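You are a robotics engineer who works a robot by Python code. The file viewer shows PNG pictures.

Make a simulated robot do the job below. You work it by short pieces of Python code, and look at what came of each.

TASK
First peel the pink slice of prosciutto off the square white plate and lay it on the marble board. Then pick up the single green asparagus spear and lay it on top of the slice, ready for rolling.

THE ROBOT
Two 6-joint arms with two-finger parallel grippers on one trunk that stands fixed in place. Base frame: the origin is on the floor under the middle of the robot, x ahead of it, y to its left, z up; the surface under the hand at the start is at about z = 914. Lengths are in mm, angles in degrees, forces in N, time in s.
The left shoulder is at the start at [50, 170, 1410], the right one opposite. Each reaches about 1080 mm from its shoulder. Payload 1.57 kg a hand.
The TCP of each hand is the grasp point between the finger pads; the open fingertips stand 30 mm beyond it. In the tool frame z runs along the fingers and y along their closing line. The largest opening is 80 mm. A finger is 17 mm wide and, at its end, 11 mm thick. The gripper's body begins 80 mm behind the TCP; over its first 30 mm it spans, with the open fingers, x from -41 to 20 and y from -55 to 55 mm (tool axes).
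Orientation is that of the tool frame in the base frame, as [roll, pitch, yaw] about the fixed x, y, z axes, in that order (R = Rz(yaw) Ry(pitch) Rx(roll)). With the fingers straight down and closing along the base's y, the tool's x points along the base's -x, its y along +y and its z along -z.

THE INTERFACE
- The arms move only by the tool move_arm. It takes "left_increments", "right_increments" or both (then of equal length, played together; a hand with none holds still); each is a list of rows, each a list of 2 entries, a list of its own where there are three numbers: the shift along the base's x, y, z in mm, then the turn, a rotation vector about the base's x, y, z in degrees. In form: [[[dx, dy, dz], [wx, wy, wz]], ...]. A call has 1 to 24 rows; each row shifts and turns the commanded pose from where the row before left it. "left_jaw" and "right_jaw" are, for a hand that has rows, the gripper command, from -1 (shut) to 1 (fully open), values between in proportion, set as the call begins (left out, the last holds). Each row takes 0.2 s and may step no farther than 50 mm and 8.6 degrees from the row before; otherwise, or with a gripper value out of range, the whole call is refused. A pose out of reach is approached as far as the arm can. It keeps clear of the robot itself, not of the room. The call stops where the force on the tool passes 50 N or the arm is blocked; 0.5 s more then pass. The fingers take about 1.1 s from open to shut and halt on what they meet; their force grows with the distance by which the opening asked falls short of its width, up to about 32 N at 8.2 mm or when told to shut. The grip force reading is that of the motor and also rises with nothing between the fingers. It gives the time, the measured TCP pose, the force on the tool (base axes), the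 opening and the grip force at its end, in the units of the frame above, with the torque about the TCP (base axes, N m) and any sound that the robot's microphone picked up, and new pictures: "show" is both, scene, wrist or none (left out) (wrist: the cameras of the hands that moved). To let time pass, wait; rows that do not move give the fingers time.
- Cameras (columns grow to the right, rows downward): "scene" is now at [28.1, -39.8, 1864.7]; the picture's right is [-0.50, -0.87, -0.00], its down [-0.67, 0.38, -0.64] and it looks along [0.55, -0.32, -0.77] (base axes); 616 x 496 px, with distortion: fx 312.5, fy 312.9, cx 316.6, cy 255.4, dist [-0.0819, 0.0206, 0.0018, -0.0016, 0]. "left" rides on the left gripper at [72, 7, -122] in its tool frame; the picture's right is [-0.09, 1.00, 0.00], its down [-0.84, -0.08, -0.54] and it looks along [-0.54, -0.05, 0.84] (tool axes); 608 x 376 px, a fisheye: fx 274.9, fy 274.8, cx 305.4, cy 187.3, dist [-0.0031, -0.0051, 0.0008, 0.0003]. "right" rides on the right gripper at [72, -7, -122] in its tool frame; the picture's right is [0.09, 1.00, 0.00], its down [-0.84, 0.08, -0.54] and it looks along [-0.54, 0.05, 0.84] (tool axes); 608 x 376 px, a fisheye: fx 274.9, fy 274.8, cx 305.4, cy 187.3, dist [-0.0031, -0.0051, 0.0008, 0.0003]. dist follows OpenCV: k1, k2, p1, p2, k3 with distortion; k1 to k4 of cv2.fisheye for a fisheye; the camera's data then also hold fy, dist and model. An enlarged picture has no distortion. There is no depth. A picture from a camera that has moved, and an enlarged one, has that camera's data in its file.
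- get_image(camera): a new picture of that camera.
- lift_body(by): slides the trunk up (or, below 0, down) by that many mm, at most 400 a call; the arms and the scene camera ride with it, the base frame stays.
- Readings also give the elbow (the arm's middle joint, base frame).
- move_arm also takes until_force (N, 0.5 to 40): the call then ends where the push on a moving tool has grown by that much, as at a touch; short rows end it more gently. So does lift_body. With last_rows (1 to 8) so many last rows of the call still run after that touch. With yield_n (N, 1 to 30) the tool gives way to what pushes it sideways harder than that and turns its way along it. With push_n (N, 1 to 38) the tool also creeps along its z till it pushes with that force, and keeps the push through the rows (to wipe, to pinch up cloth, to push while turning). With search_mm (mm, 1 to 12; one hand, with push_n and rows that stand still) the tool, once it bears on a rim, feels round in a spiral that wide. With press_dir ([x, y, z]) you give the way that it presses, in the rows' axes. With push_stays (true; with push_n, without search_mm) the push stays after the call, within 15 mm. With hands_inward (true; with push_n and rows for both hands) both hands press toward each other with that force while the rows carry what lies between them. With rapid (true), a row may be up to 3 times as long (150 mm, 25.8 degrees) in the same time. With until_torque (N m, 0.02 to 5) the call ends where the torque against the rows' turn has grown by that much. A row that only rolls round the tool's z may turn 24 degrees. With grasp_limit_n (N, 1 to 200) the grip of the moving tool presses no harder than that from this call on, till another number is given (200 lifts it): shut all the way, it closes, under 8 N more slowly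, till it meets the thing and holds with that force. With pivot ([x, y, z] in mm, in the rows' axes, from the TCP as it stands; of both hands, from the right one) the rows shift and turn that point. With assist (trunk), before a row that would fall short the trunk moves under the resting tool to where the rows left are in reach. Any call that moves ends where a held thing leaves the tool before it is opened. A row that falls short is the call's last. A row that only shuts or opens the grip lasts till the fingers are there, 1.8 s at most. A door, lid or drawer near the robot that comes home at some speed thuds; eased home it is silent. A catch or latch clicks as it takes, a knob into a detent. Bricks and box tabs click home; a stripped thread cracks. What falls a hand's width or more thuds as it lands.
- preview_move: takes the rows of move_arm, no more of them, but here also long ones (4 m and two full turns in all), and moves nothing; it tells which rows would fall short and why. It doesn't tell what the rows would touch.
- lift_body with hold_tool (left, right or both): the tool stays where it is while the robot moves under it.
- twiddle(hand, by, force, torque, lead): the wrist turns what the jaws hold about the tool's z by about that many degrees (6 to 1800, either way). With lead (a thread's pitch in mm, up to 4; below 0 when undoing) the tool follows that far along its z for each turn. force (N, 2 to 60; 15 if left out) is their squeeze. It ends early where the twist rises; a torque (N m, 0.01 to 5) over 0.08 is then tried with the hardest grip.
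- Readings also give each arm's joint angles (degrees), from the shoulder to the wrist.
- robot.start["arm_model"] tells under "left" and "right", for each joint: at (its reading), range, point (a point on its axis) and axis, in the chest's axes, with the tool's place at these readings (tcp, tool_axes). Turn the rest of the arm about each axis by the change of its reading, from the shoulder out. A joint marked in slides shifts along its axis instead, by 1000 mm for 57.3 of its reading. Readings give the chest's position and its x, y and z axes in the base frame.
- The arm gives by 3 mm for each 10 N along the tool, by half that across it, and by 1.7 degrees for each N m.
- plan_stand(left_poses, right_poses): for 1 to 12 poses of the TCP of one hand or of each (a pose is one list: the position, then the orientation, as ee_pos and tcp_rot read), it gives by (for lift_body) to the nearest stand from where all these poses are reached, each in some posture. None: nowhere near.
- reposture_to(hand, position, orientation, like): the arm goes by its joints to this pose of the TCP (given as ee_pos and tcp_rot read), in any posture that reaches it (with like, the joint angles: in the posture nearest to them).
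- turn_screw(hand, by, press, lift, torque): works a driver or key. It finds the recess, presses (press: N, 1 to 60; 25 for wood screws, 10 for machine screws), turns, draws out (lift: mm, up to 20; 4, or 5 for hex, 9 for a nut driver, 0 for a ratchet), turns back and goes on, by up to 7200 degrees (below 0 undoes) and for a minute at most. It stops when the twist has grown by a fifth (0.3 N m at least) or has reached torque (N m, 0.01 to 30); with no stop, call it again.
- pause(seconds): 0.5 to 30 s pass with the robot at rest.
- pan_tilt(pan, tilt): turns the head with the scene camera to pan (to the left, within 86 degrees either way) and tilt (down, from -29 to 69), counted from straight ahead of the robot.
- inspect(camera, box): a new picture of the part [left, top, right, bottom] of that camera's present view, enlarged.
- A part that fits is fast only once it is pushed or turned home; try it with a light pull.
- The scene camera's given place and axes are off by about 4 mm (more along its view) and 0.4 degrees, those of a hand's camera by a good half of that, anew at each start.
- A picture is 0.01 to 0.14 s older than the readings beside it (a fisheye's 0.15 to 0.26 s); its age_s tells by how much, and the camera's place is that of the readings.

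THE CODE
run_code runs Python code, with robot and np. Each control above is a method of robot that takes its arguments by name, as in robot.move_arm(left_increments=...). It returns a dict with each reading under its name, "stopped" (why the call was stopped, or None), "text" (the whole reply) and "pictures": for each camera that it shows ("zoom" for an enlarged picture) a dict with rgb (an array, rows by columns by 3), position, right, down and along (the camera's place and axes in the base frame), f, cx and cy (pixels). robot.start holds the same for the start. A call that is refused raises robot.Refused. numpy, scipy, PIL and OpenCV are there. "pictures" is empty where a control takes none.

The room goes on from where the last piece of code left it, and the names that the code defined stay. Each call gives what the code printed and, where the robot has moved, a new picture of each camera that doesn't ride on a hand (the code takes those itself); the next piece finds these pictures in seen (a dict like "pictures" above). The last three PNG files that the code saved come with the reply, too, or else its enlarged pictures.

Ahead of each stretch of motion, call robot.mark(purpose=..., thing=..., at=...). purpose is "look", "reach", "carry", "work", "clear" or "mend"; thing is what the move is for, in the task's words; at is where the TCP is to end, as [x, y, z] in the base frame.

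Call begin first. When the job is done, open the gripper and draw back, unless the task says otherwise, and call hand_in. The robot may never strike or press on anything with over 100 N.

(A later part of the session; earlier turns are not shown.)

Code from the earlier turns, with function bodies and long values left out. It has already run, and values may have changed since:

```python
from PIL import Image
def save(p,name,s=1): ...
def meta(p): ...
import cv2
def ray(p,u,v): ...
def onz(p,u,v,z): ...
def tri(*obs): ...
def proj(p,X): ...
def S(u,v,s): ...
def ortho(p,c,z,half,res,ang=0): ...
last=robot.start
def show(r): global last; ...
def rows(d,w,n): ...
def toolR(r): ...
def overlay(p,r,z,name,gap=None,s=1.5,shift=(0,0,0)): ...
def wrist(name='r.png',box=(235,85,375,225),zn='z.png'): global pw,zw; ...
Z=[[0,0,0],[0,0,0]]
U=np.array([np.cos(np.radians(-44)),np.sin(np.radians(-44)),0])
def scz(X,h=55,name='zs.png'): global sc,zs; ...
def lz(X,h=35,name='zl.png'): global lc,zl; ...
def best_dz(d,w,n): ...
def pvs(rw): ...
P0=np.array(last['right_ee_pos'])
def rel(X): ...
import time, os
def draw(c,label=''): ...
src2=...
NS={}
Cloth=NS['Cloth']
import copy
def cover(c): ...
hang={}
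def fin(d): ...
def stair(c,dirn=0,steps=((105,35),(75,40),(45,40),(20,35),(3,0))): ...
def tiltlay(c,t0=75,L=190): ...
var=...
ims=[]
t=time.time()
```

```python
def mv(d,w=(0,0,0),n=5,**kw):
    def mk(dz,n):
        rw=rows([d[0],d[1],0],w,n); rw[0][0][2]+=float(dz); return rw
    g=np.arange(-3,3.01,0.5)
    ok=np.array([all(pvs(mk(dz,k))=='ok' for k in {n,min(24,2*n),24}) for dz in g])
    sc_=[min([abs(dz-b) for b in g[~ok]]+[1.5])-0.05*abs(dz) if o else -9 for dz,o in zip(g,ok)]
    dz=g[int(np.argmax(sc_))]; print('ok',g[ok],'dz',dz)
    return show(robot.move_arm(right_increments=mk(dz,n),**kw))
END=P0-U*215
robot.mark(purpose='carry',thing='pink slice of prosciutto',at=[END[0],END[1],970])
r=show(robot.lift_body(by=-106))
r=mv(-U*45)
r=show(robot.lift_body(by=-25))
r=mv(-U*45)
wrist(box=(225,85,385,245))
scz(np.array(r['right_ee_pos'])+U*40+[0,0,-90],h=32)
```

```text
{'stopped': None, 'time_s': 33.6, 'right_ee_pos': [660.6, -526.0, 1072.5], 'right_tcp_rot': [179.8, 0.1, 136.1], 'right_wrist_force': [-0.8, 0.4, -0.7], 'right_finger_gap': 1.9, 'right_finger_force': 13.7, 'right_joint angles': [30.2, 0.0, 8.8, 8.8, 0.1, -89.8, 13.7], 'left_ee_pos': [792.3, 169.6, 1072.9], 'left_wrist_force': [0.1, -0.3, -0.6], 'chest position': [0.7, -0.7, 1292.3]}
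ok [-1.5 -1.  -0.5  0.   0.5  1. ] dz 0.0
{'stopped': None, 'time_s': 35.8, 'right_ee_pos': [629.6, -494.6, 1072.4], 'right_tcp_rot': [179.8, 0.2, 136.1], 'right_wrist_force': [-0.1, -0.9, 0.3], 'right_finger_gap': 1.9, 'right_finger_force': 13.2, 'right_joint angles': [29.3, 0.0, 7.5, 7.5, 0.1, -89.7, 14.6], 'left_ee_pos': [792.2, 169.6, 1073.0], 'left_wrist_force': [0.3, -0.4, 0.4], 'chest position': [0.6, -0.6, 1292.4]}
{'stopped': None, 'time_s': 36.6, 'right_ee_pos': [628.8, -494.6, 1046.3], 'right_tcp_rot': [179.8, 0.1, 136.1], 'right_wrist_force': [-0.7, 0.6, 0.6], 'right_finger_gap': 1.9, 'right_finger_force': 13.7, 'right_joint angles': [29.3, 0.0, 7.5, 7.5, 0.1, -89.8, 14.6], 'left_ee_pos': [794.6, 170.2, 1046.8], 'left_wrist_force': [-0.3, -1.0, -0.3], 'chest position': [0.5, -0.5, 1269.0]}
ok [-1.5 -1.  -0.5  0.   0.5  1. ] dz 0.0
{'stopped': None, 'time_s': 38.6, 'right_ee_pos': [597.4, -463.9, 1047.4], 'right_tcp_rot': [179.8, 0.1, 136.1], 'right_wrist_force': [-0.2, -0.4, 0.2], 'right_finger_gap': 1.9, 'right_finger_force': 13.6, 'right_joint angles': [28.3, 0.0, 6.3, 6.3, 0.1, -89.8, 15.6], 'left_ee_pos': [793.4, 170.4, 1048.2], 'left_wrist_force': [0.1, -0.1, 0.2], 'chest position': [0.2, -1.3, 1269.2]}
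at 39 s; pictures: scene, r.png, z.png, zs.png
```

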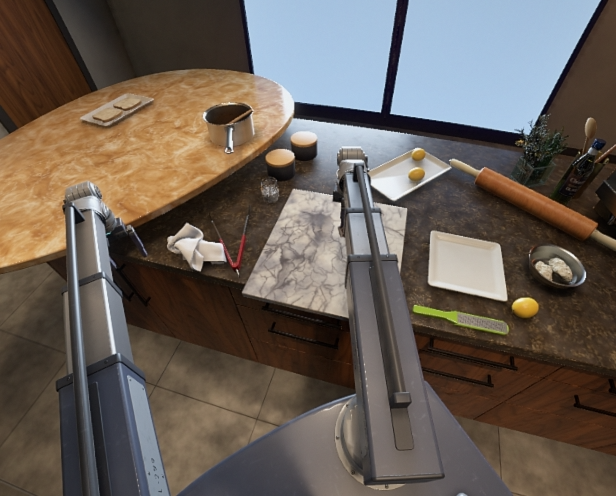

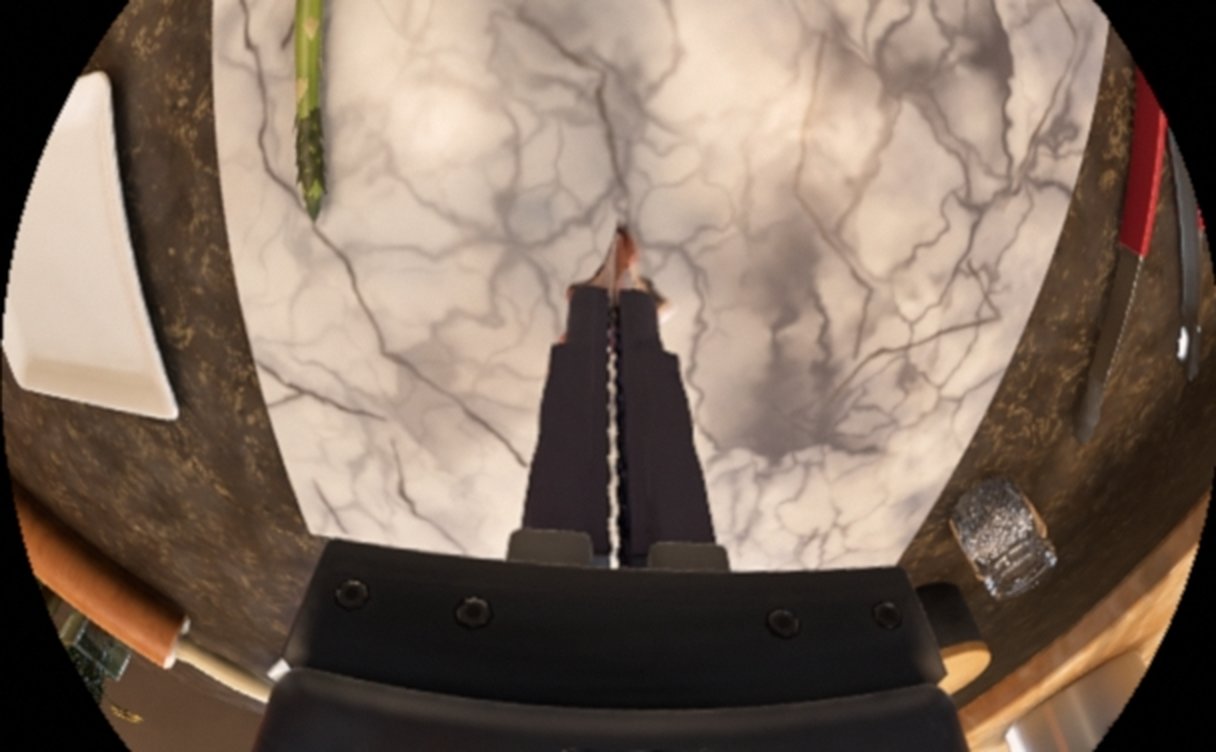

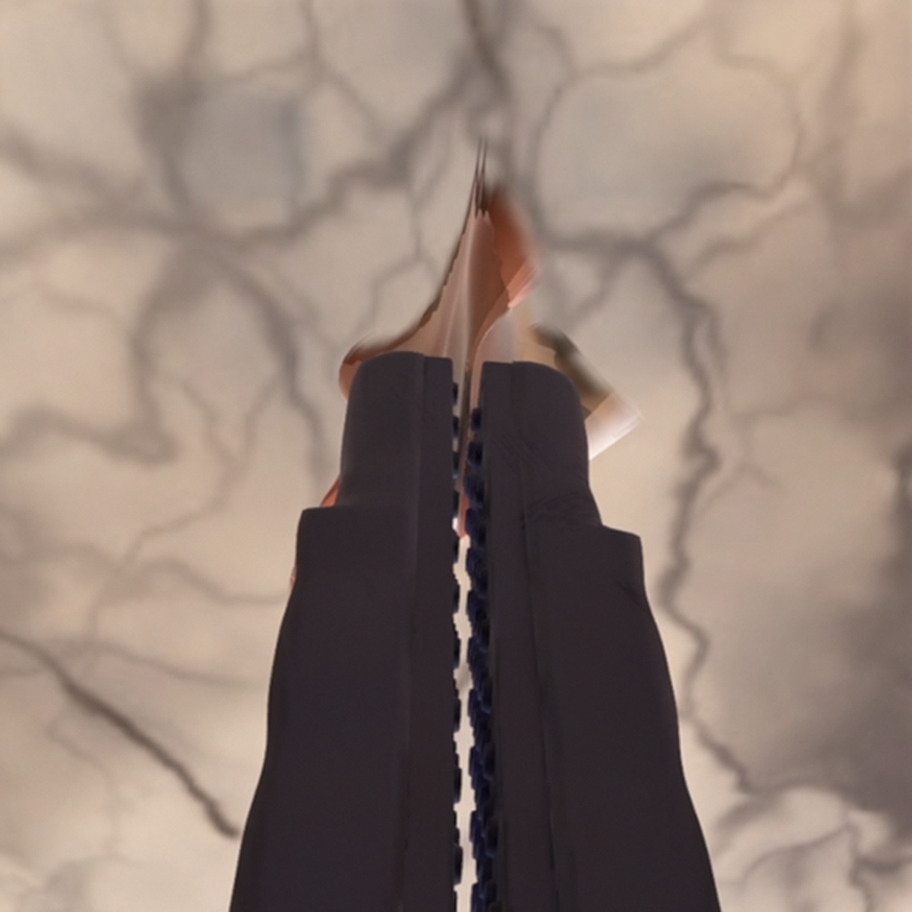

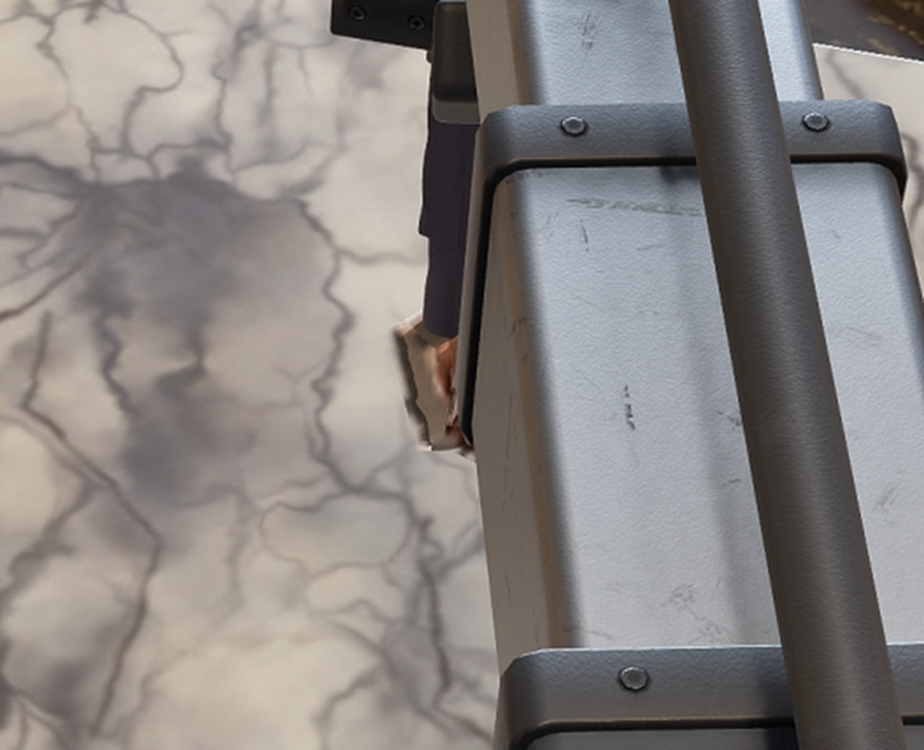

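```python
pw_a=pw
r=show(robot.lift_body(by=-25))
r=mv(-U*45)
wrist(box=(205,85,405,285))
scz(np.array(r['right_ee_pos'])+U*40+[0,0,-70],h=28)
```

```text
{'stopped': None, 'time_s': 40.3, 'right_ee_pos': [595.9, -463.2, 1022.1], 'right_tcp_rot': [179.8, 0.2, 136.1], 'right_wrist_force': [-0.5, -0.2, 0.5], 'right_finger_gap': 1.9, 'right_finger_force': 13.5, 'right_joint angles': [28.3, 0.0, 6.3, 6.3, 0.1, -89.8, 15.6], 'left_ee_pos': [793.0, 170.3, 1023.3], 'left_wrist_force': [-0.3, 0.1, -0.1], 'chest position': [0.7, -1.6, 1242.6]}
ok [-1.5 -1.  -0.5  0.   0.5  1. ] dz 0.0
{'stopped': None, 'time_s': 42.6, 'right_ee_pos': [565.3, -432.4, 1023.3], 'right_tcp_rot': [179.8, 0.2, 136.1], 'right_wrist_force': [-0.6, -0.3, -0.6], 'right_finger_gap': 1.9, 'right_finger_force': 13.1, 'right_joint angles': [27.1, 0.0, 5.0, 5.0, 0.1, -89.8, 16.8], 'left_ee_pos': [793.0, 170.3, 1023.3], 'left_wrist_force': [-0.1, 0.7, -1.0], 'chest position': [0.7, -1.6, 1242.6]}
at 43 s; pictures: scene, r.png, z.png, zs.png
```

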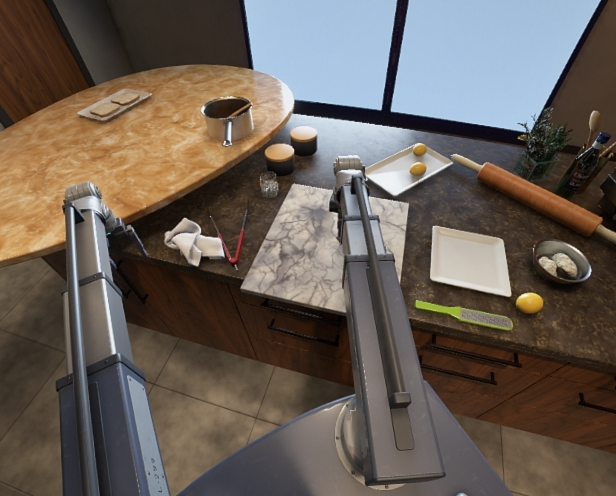

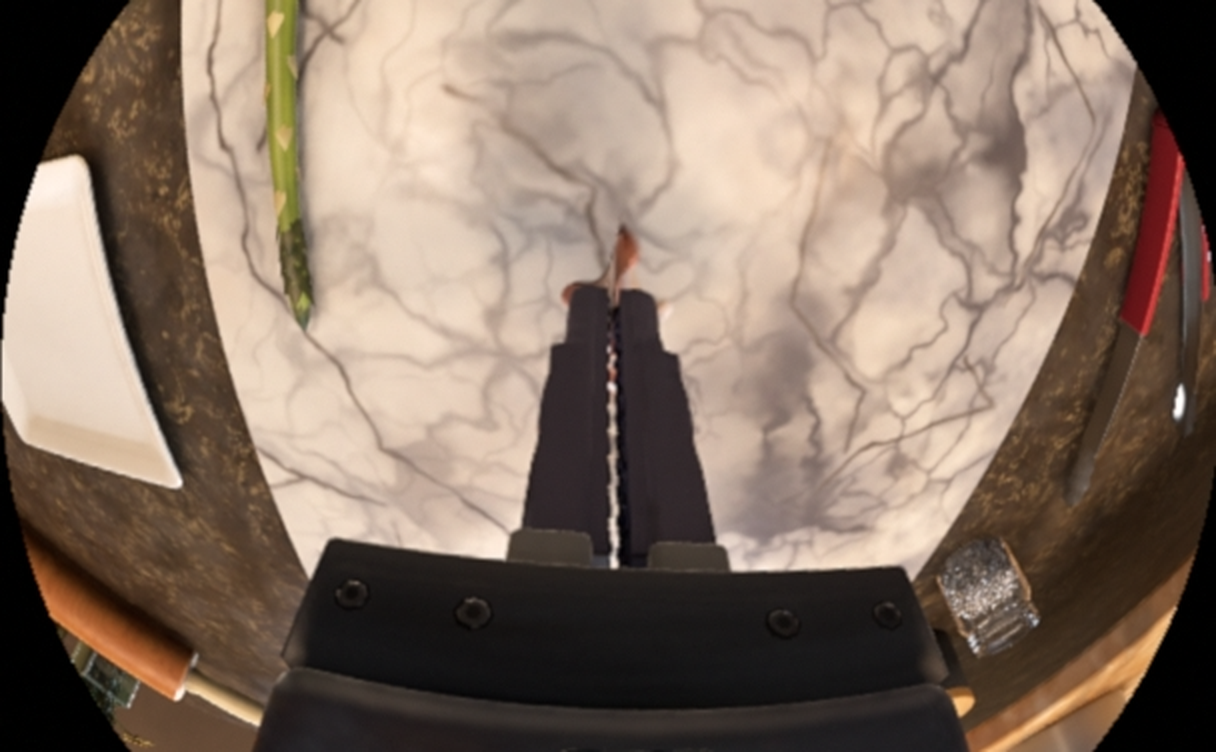

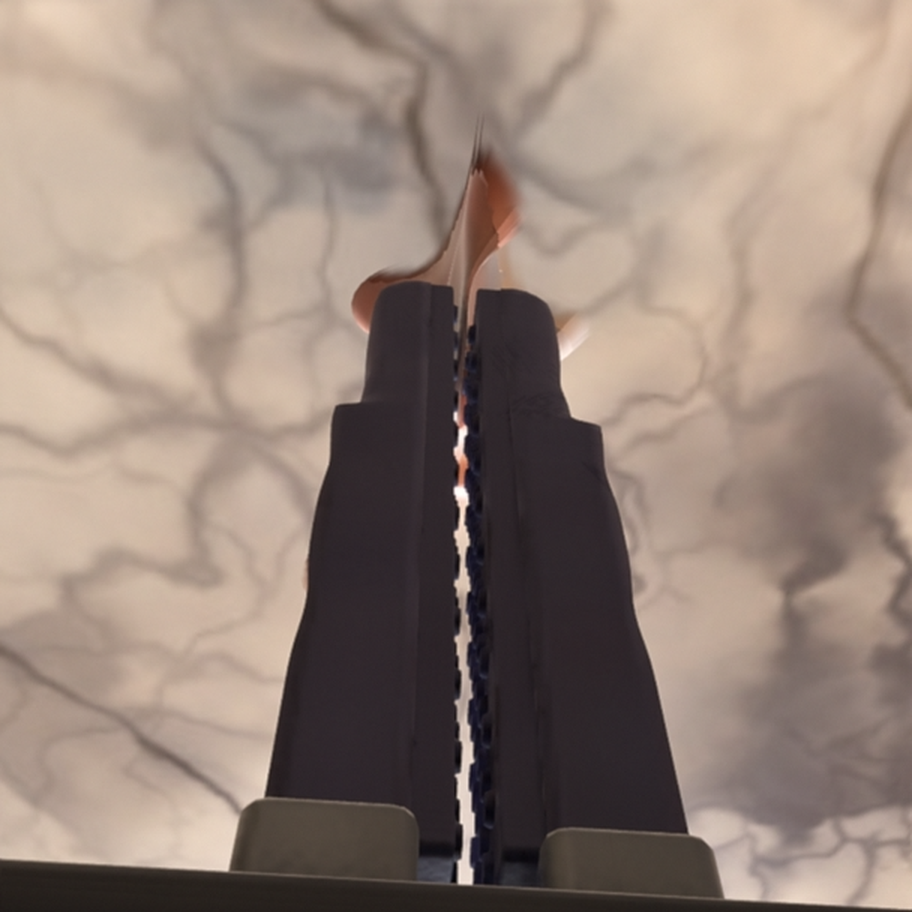

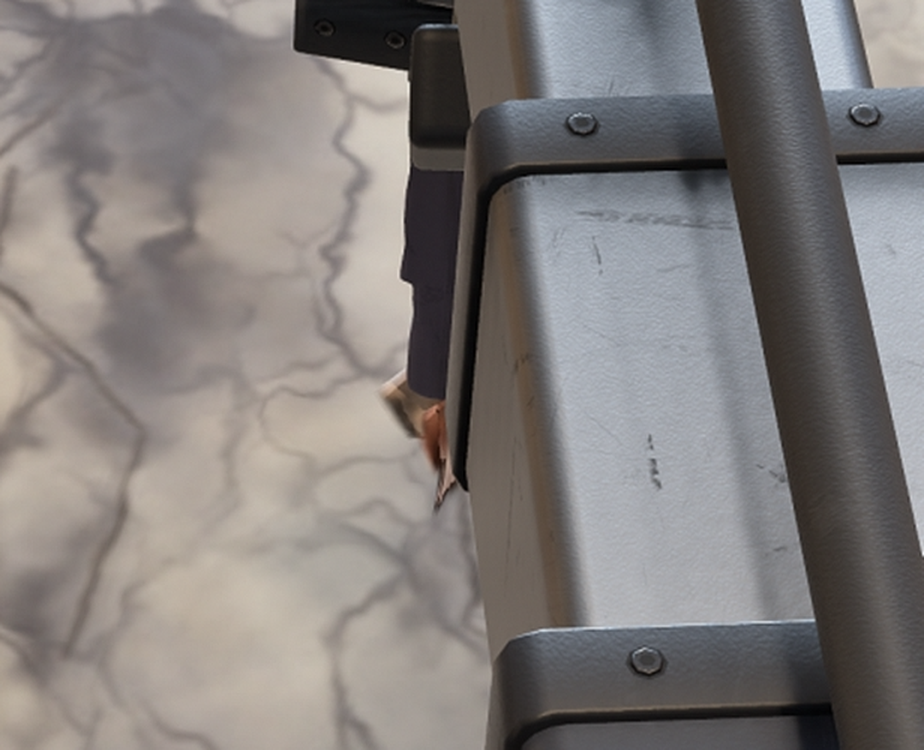

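```python
robot.mark(purpose='look',thing='pink slice of prosciutto',at=last['right_ee_pos'])
r=robot.pan_tilt(pan=20,tilt=55); print(meta(r['pictures']['scene']))
scz(np.array(last['right_ee_pos'])+U*40+[0,0,-70],h=34)
```

```text
{'position': array([  29.5,   24.2, 1692.8]), 'right': array([ 3.409e-01, -9.401e-01, -6.000e-04]), 'down': array([-0.7702, -0.279 , -0.5735]), 'along': array([ 0.539 ,  0.1959, -0.8192]), 'f': 312.5, 'cx': 316.6, 'cy': 255.4, 'fy': 312.9, 'dist': array([-0.0819,  0.0206,  0.0018, -0.0016,  0.    ]), 'model': 'radial', 'age_s': 0.023}
at 45 s; pictures: scene, zs.png
```

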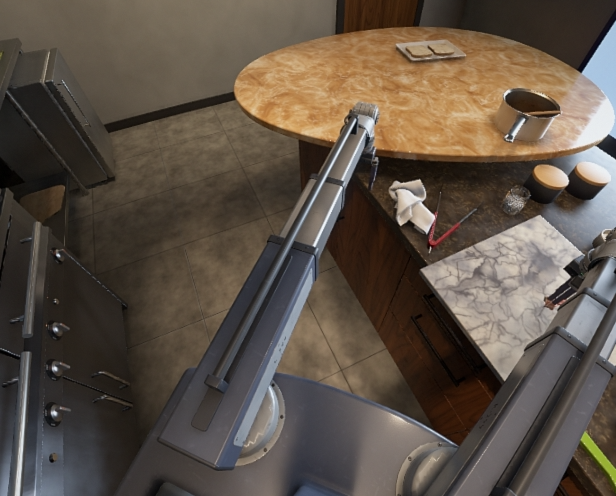

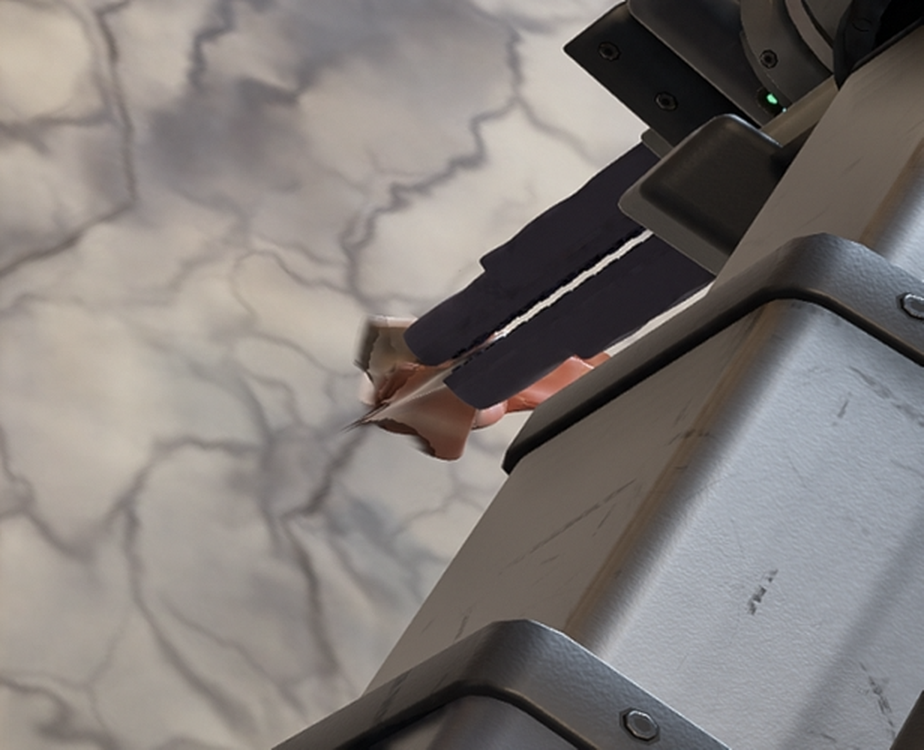

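```python
P0=np.array(last['right_ee_pos'])
scz(P0+U*20+[0,0,-50],h=19)
for uv in [(573,356),(608,352),(505,412),(535,405)]: pass
o=ortho(zs,P0+U*80,937,100,0.25,-44)
for k in range(0,800,80): cv2.line(o,(k,0),(k,8),(0,0,255)); cv2.line(o,(0,k),(8,k),(0,0,255))
o2=ortho(zw,P0+U*80,937,100,0.25,-44)
Image.fromarray(np.hstack([o,o2])).save('o.png')
```

```text
at 45 s; pictures: zs.png, o.png
```

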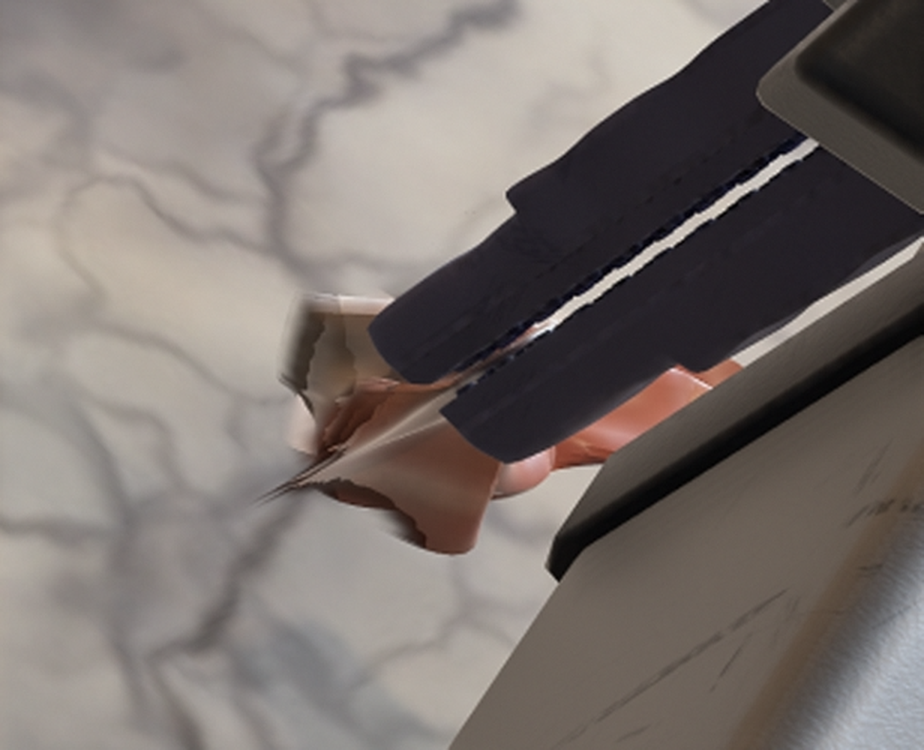

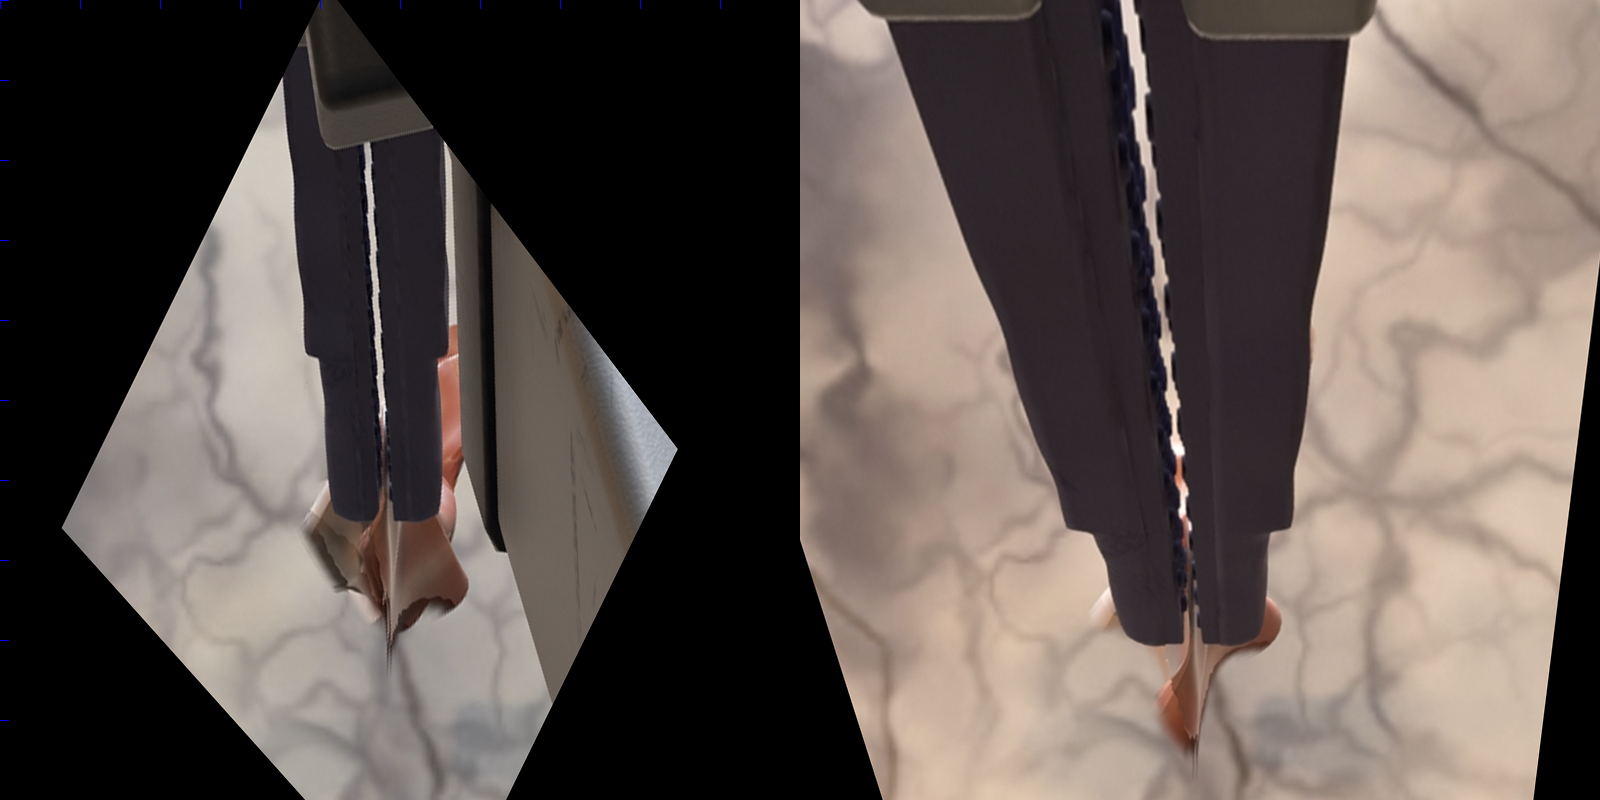

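```python
src3=src2.replace("ridge_rest=False,oval=True","ridge_rest=False,oval=True,comp=1.").replace("s.nu,s.nv,s.mu=nu,nv,mu","s.nu,s.nv,s.mu,s.comp=nu,nv,mu,comp").replace("(s.k*(l-s.L)/l)","(s.k*np.where(l>s.L,1,s.comp)*(l-s.L)/l)").replace("w=hw*(0.9 if k>0 else 1.08)","w=(np.interp(u,[-24,-10,0,30,70,110,140,156],[9,16,20,31,38,38,33,18]) if k>0 else np.interp(u,[-24,-10,12,100,130,156],[20,26,39,39,32,12])) if oval else 39")
NS={}; exec(src3,NS); Cloth=NS['Cloth']
hang={}; half={}; ims=[]; t=time.time()
for key in [(6.,.4,False,True,.01),(7.5,.4,False,True,.01),(7.5,.4,True,True,.01),(6.,.4,False,True,.003),(7.5,.4,False,False,.01),(5.,.4,False,True,.03)]:
    c=Cloth(Lg=key[0],mu=key[1],ridge_rest=key[2],oval=key[3],comp=key[4]); c.go([0]*6,.3,close=True); c.go([0,0,45,0,0,0],.5); sl=156-c.x[:,0].max(); c.go([0,0,200,0,0,0],1.5); c.go([0,0,200,0,0,0],.8)
    hang[key]=c; d=copy.deepcopy(c); s_=0
    for z in (105,80,55):
        d.go([-s_,0,z,0,0,0],.7); s_+=45; d.go([-s_,0,z,0,0,0],.8)
    half[key]=d
    ims.append(np.hstack([draw(c,f'{key} slid {sl:.0f} len {200-c.x[:,2].min():.0f}'),draw(d,f'end at {d.x[:,0].max()+s_:.0f}')]))
print(time.time()-t)
Image.fromarray(np.vstack(ims)).save('sim.png')
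```

```text
49.96039819717407
at 45 s; pictures: sim.png
```

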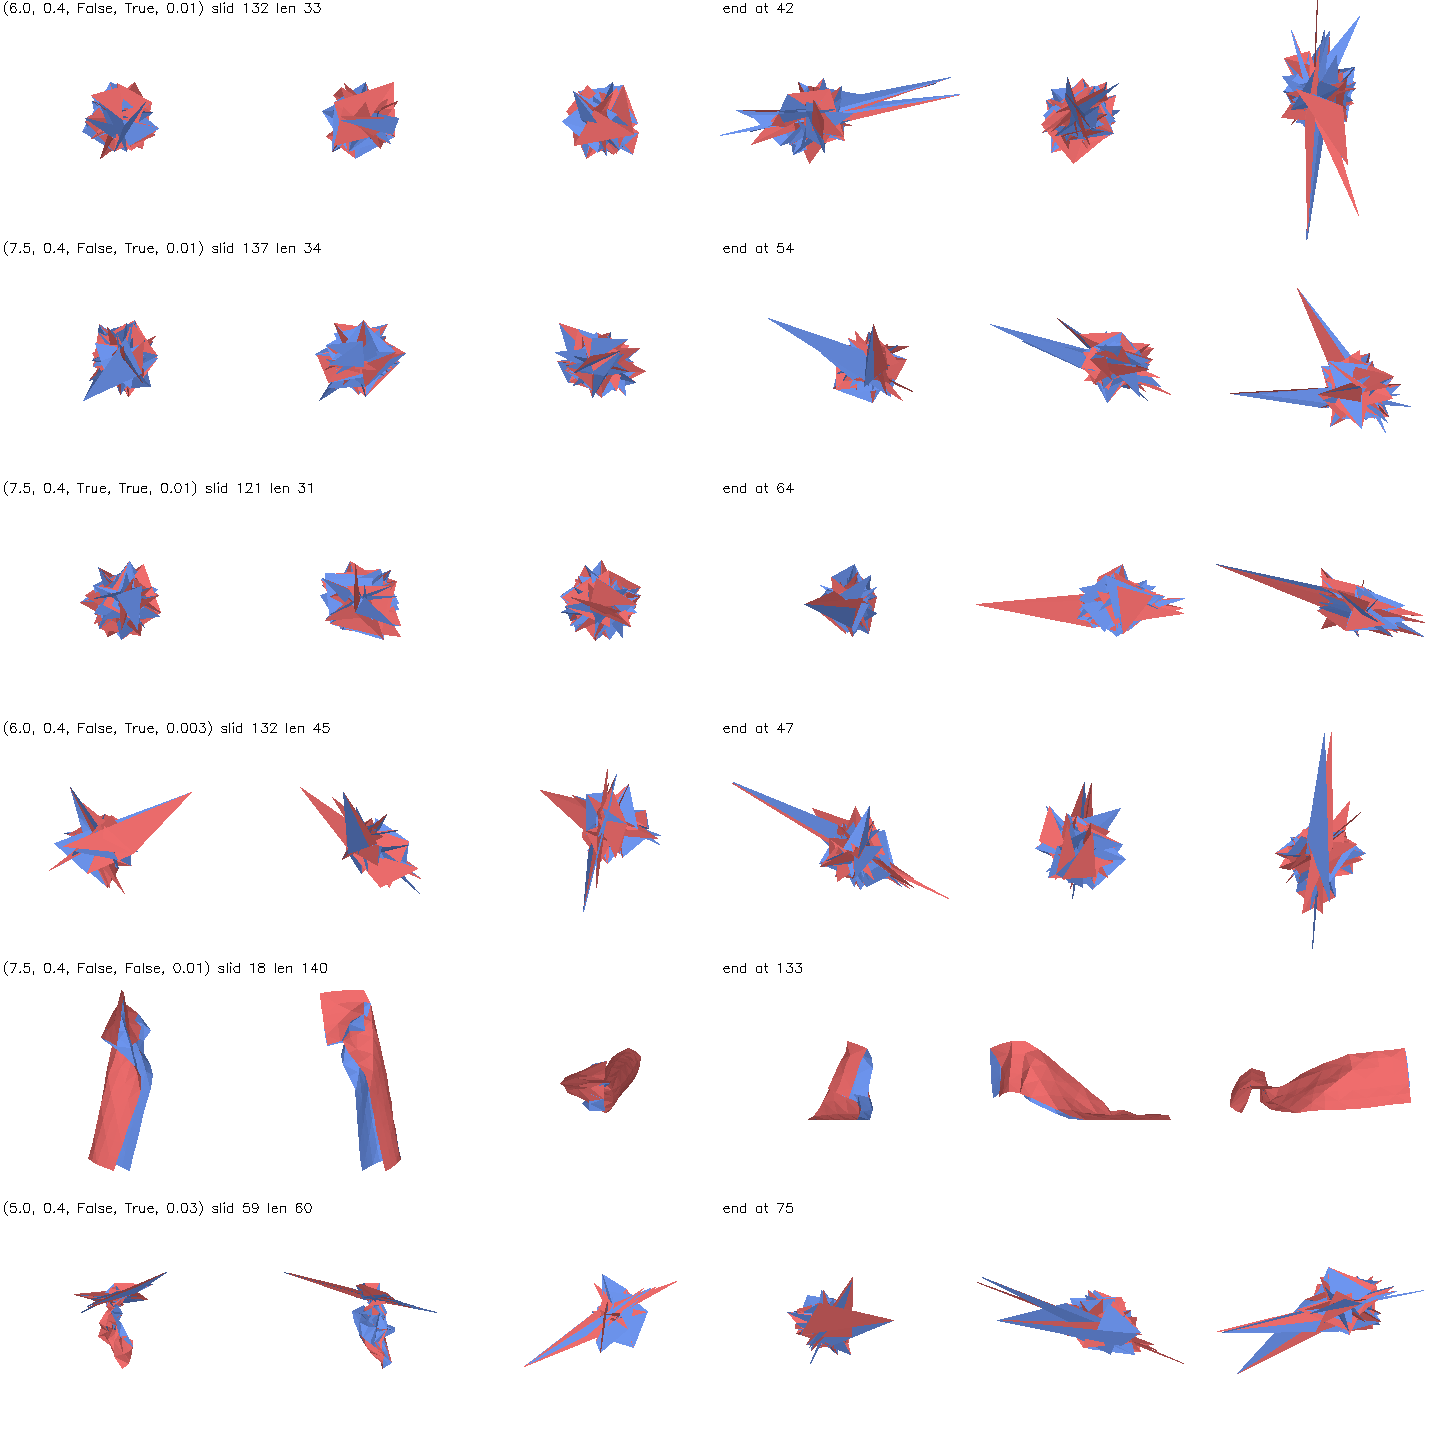

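```python
src4=src2.replace("ridge_rest=False,oval=True","ridge_rest=False,oval=True,comp=1.").replace("s.nu,s.nv,s.mu=nu,nv,mu","s.nu,s.nv,s.mu,s.comp=nu,nv,mu,comp").replace("(s.k*(l-s.L)/l)","(s.k*np.where(l>s.L,1,s.comp)*(l-s.L)/l)").replace("0.2)**.5","0.4)**.5").replace("hw=42","hw=39")
NS={}; exec(src4,NS); Cloth=NS['Cloth']
hang={}; ims=[]; t=time.time()
ST=((105,45),(80,45),(55,45),(30,40),(12,20))
for key in [(6.,.4,False,True,.03),(7.5,.4,False,True,.03),(7.5,.4,True,True,.03),(6.,.4,False,False,.01),(7.5,.4,False,False,.01)]:
    c=Cloth(Lg=key[0],mu=key[1],ridge_rest=key[2],oval=key[3],comp=key[4]); c.go([0]*6,.3,close=True); c.go([0,0,45,0,0,0],.5); sl=156-c.x[:,0].max(); c.go([0,0,200,0,0,0],1.5); c.go([0,0,200,0,0,0],.8)
    hang[key]=c; row=[draw(c,f'{key} slid {sl:.0f} len {200-c.x[:,2].min():.0f}')]
    for a in (0,180,90,-90):
        d=stair(c,a,ST); im=draw(d)[:,480:].copy(); cv2.putText(im,f'{a} {cover(d):.2f}',(2,12),0,0.42,(0,0,0)); row.append(im)
    ims.append(np.hstack(row))
print(time.time()-t)
Image.fromarray(np.vstack(ims)).save('sim.png')
```

```text
102.53057718276978
at 45 s; pictures: sim.png
```

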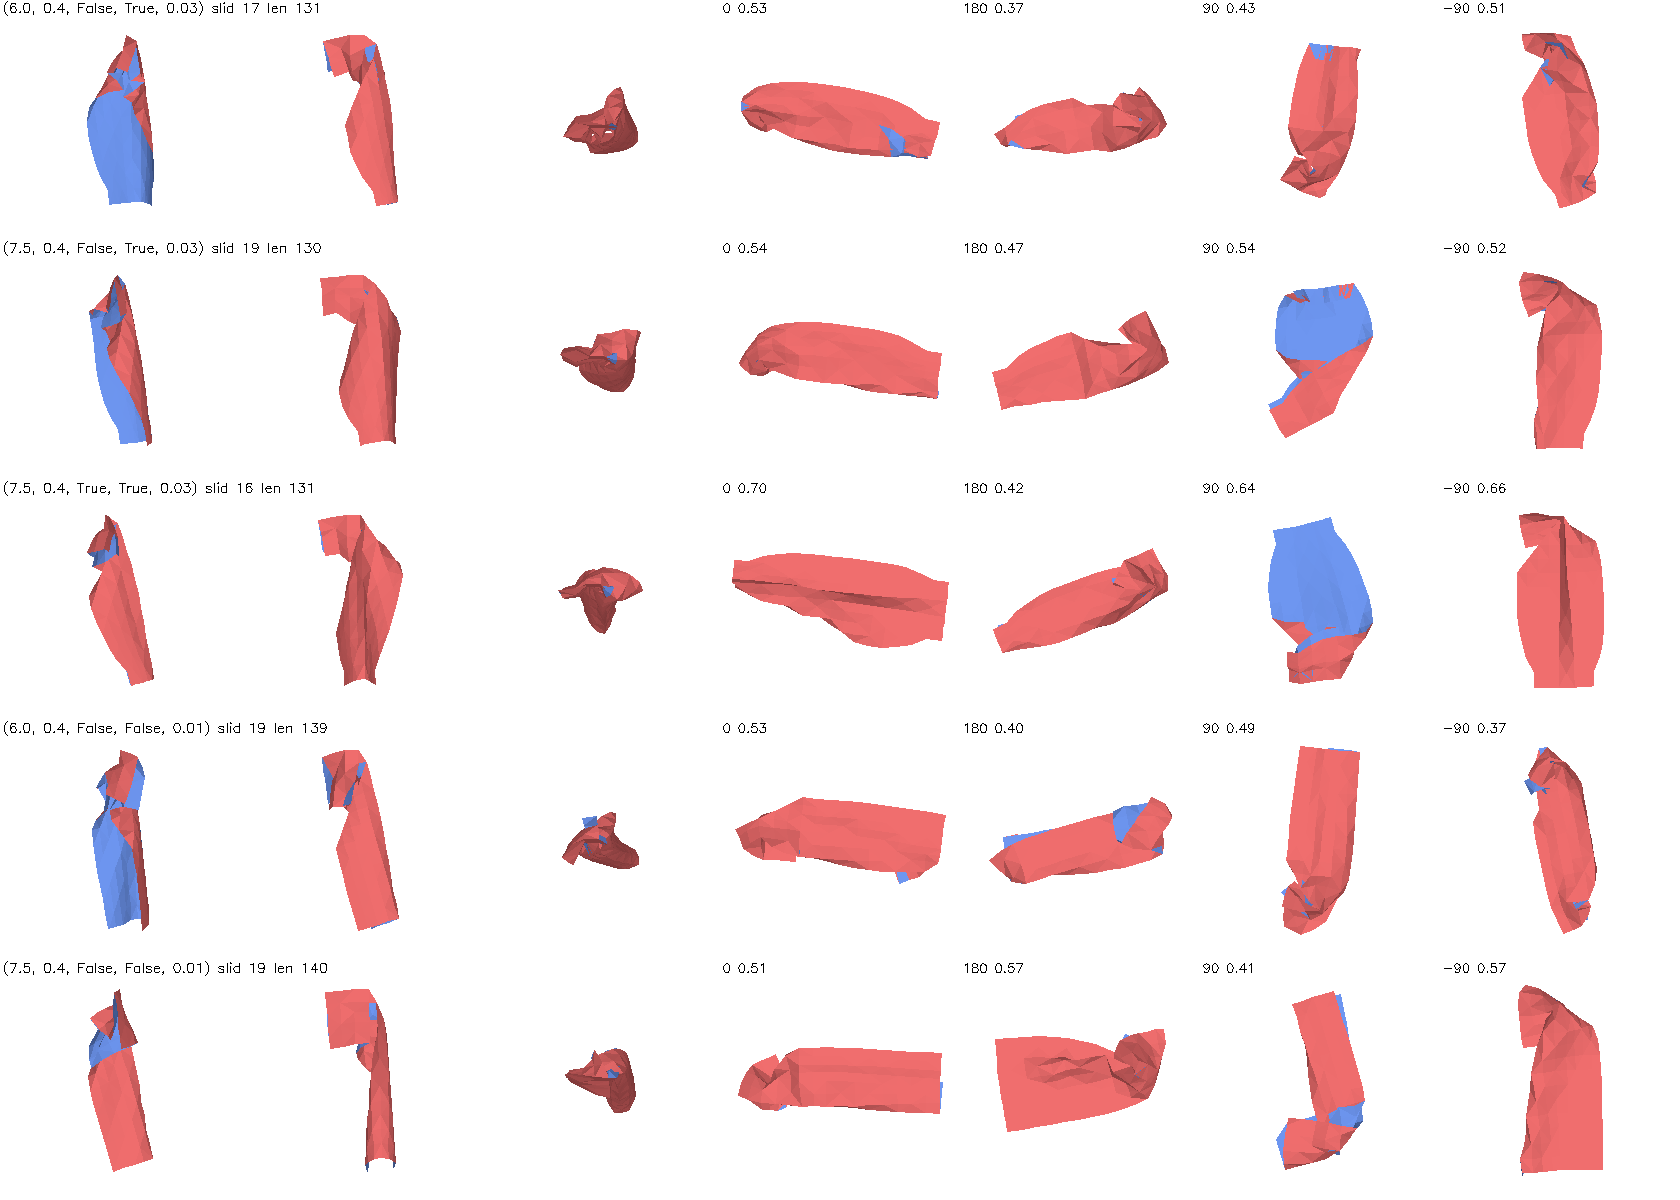

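```python
END=P0-U*50
robot.mark(purpose='carry',thing='pink slice of prosciutto',at=[END[0],END[1],972])
r=show(robot.lift_body(by=-27))
r=mv(-U*40)
wrist(box=(205,85,405,285),zn='z_a.png')
r=show(robot.lift_body(by=-21,until_force=2))
wrist(box=(205,85,405,285))
scz(np.array(r['right_ee_pos'])+U*40+[0,0,-40],h=28)
```

```text
{'stopped': None, 'time_s': 45.4, 'right_ee_pos': [565.7, -433.2, 994.6], 'right_tcp_rot': [179.8, 0.1, 136.1], 'right_wrist_force': [-0.3, -0.7, -0.1], 'right_finger_gap': 1.9, 'right_finger_force': 13.7, 'right_joint angles': [27.1, 0.0, 5.0, 5.0, 0.1, -89.8, 16.8], 'left_ee_pos': [793.5, 169.9, 995.6], 'left_wrist_force': [-0.7, 0.3, -0.9], 'chest position': [1.1, -1.3, 1215.6]}
ok [-1.5 -1.  -0.5  0.   0.5  1. ] dz 0.0
{'stopped': None, 'time_s': 47.0, 'right_ee_pos': [535.2, -405.0, 995.7], 'right_tcp_rot': [179.8, 0.2, 136.1], 'right_wrist_force': [0.0, 0.0, -0.5], 'right_finger_gap': 1.9, 'right_finger_force': 12.6, 'right_joint angles': [25.8, 0.0, 3.9, 3.9, 0.1, -89.8, 18.1], 'left_ee_pos': [792.9, 169.2, 996.0], 'left_wrist_force': [-0.6, 0.3, -0.2], 'chest position': [0.6, -0.4, 1217.0]}
{'stopped': None, 'time_s': 48.9, 'right_ee_pos': [534.9, -405.5, 974.9], 'right_tcp_rot': [179.8, 0.2, 136.1], 'right_wrist_force': [-0.1, 0.1, 0.2], 'right_finger_gap': 1.9, 'right_finger_force': 13.4, 'right_joint angles': [25.9, 0.0, 3.9, 3.9, 0.1, -89.7, 18.1], 'left_ee_pos': [793.3, 170.1, 974.7], 'left_wrist_force': [0.0, -0.3, 0.5], 'chest position': [1.0, -1.5, 1196.1]}
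at 49 s; pictures: scene, r.png, z.png, zs.png
```

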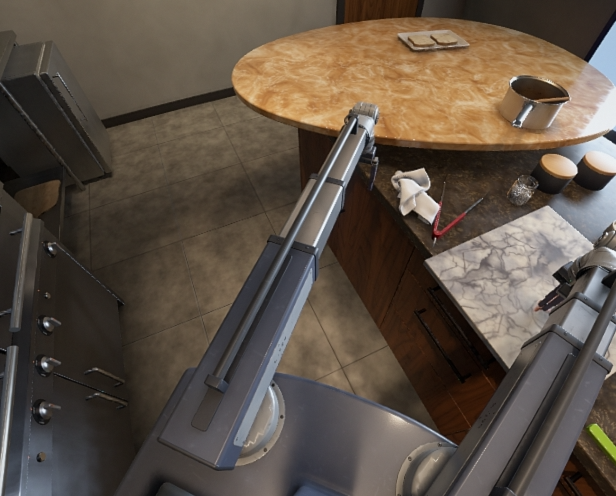

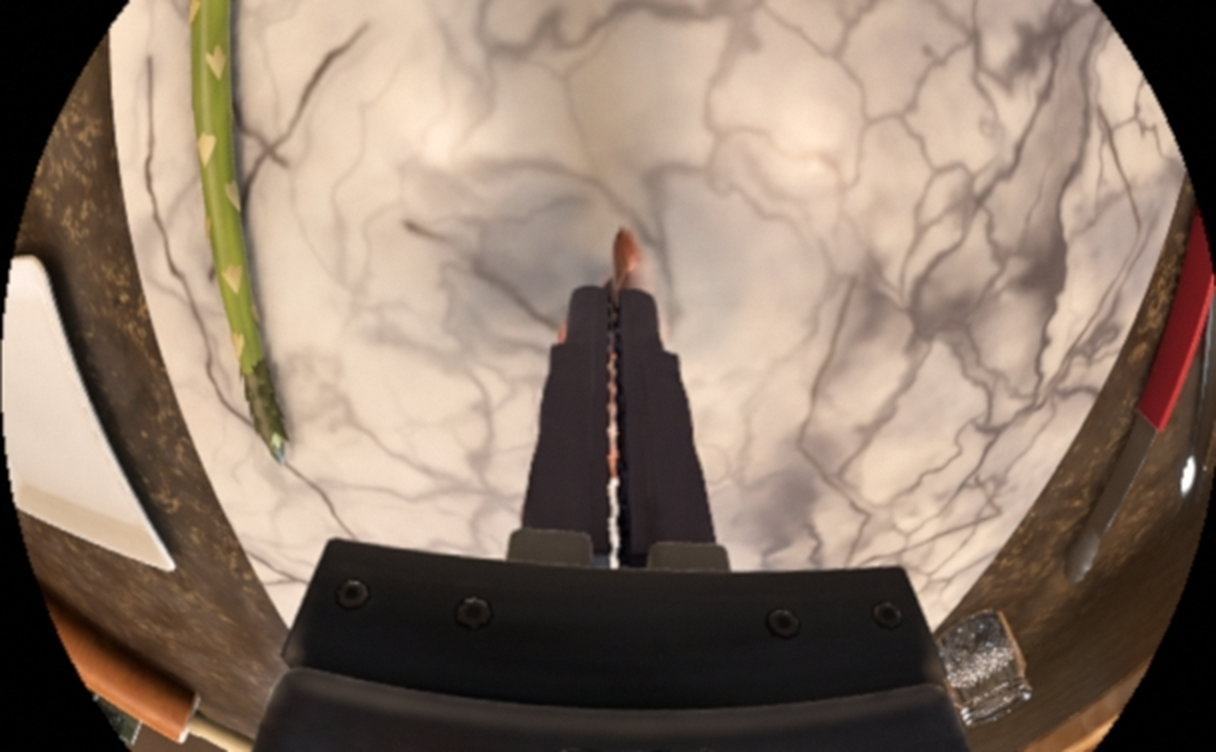

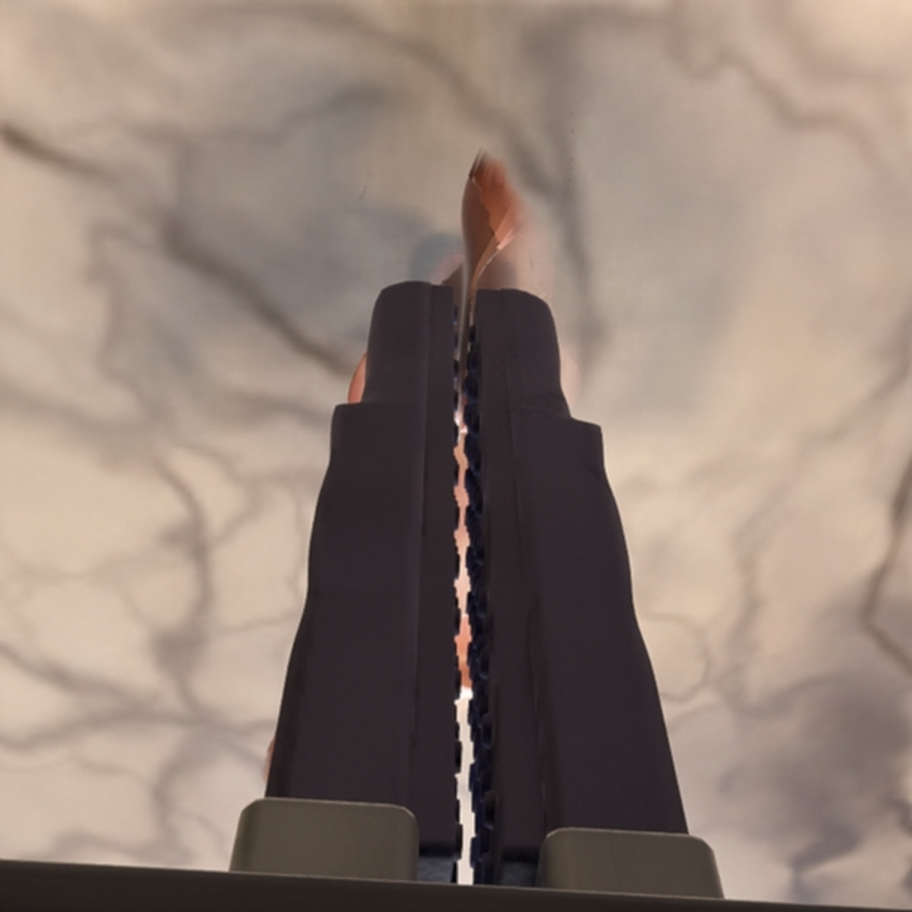

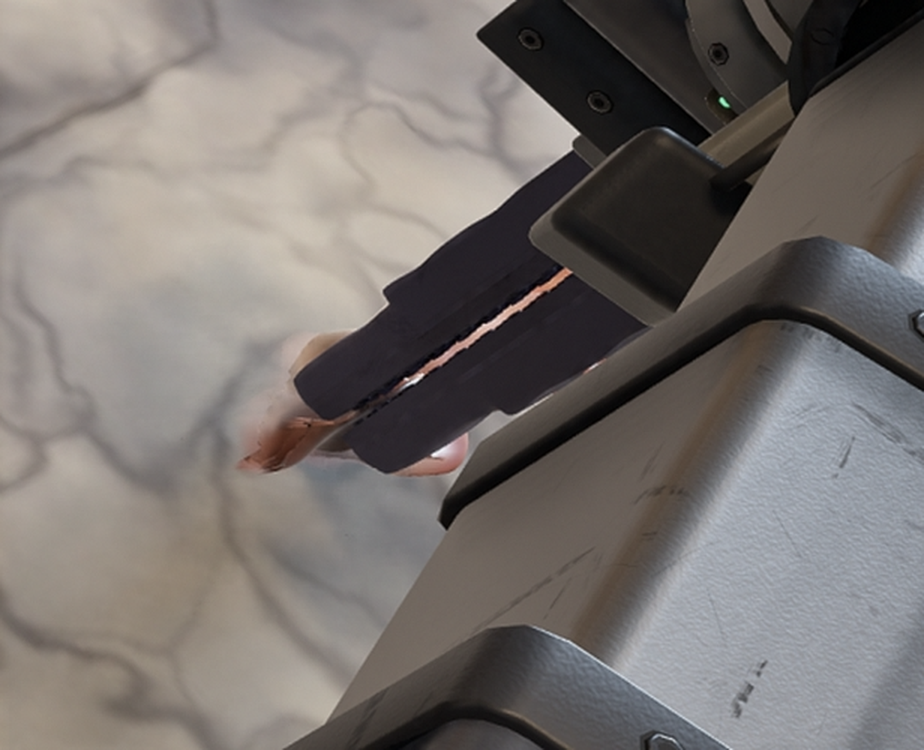

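```python
P0=np.array(last['right_ee_pos'])
robot.mark(purpose='clear',thing='pink slice of prosciutto',at=(P0+[0,0,45]).tolist())
r=show(robot.move_arm(right_increments=[Z],right_jaw=0.3))
wrist(box=(205,85,405,285),zn='z_a.png'); zw_low=zw
r=show(robot.lift_body(by=45))
wrist(box=(215,80,395,260)); zw_hi=zw
Image.fromarray(np.hstack([ortho(q,P0+U*65,937,110,0.25,-44)[:,180:700] for q in (zw_low,zw_hi)])).save('o.png')
save(zw_low,'z_a.png',1.5)
```

```text
{'stopped': None, 'time_s': 50.1, 'right_ee_pos': [534.7, -405.1, 974.9], 'right_tcp_rot': [179.8, 0.1, 136.1], 'right_wrist_force': [0.8, 0.7, 0.7], 'right_finger_gap': 52.2, 'right_finger_force': 0.0, 'right_joint angles': [25.8, 0.0, 3.9, 3.9, 0.1, -89.9, 18.1], 'left_ee_pos': [793.3, 170.2, 974.7], 'left_wrist_force': [0.6, -0.1, -0.1], 'chest position': [1.0, -1.5, 1196.2]}
{'stopped': None, 'time_s': 51.3, 'right_ee_pos': [535.5, -405.3, 1019.9], 'right_tcp_rot': [179.9, 0.1, 136.1], 'right_wrist_force': [-0.6, 1.2, 0.2], 'right_finger_gap': 52.2, 'right_finger_force': 0.2, 'right_joint angles': [25.9, 0.0, 3.9, 3.9, 0.1, -89.8, 18.0], 'left_ee_pos': [793.4, 170.5, 1019.3], 'left_wrist_force': [0.3, -0.8, 0.9], 'chest position': [0.7, 0.4, 1240.7]}
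at 51 s; pictures: scene, z.png, o.png, z_a.png
```

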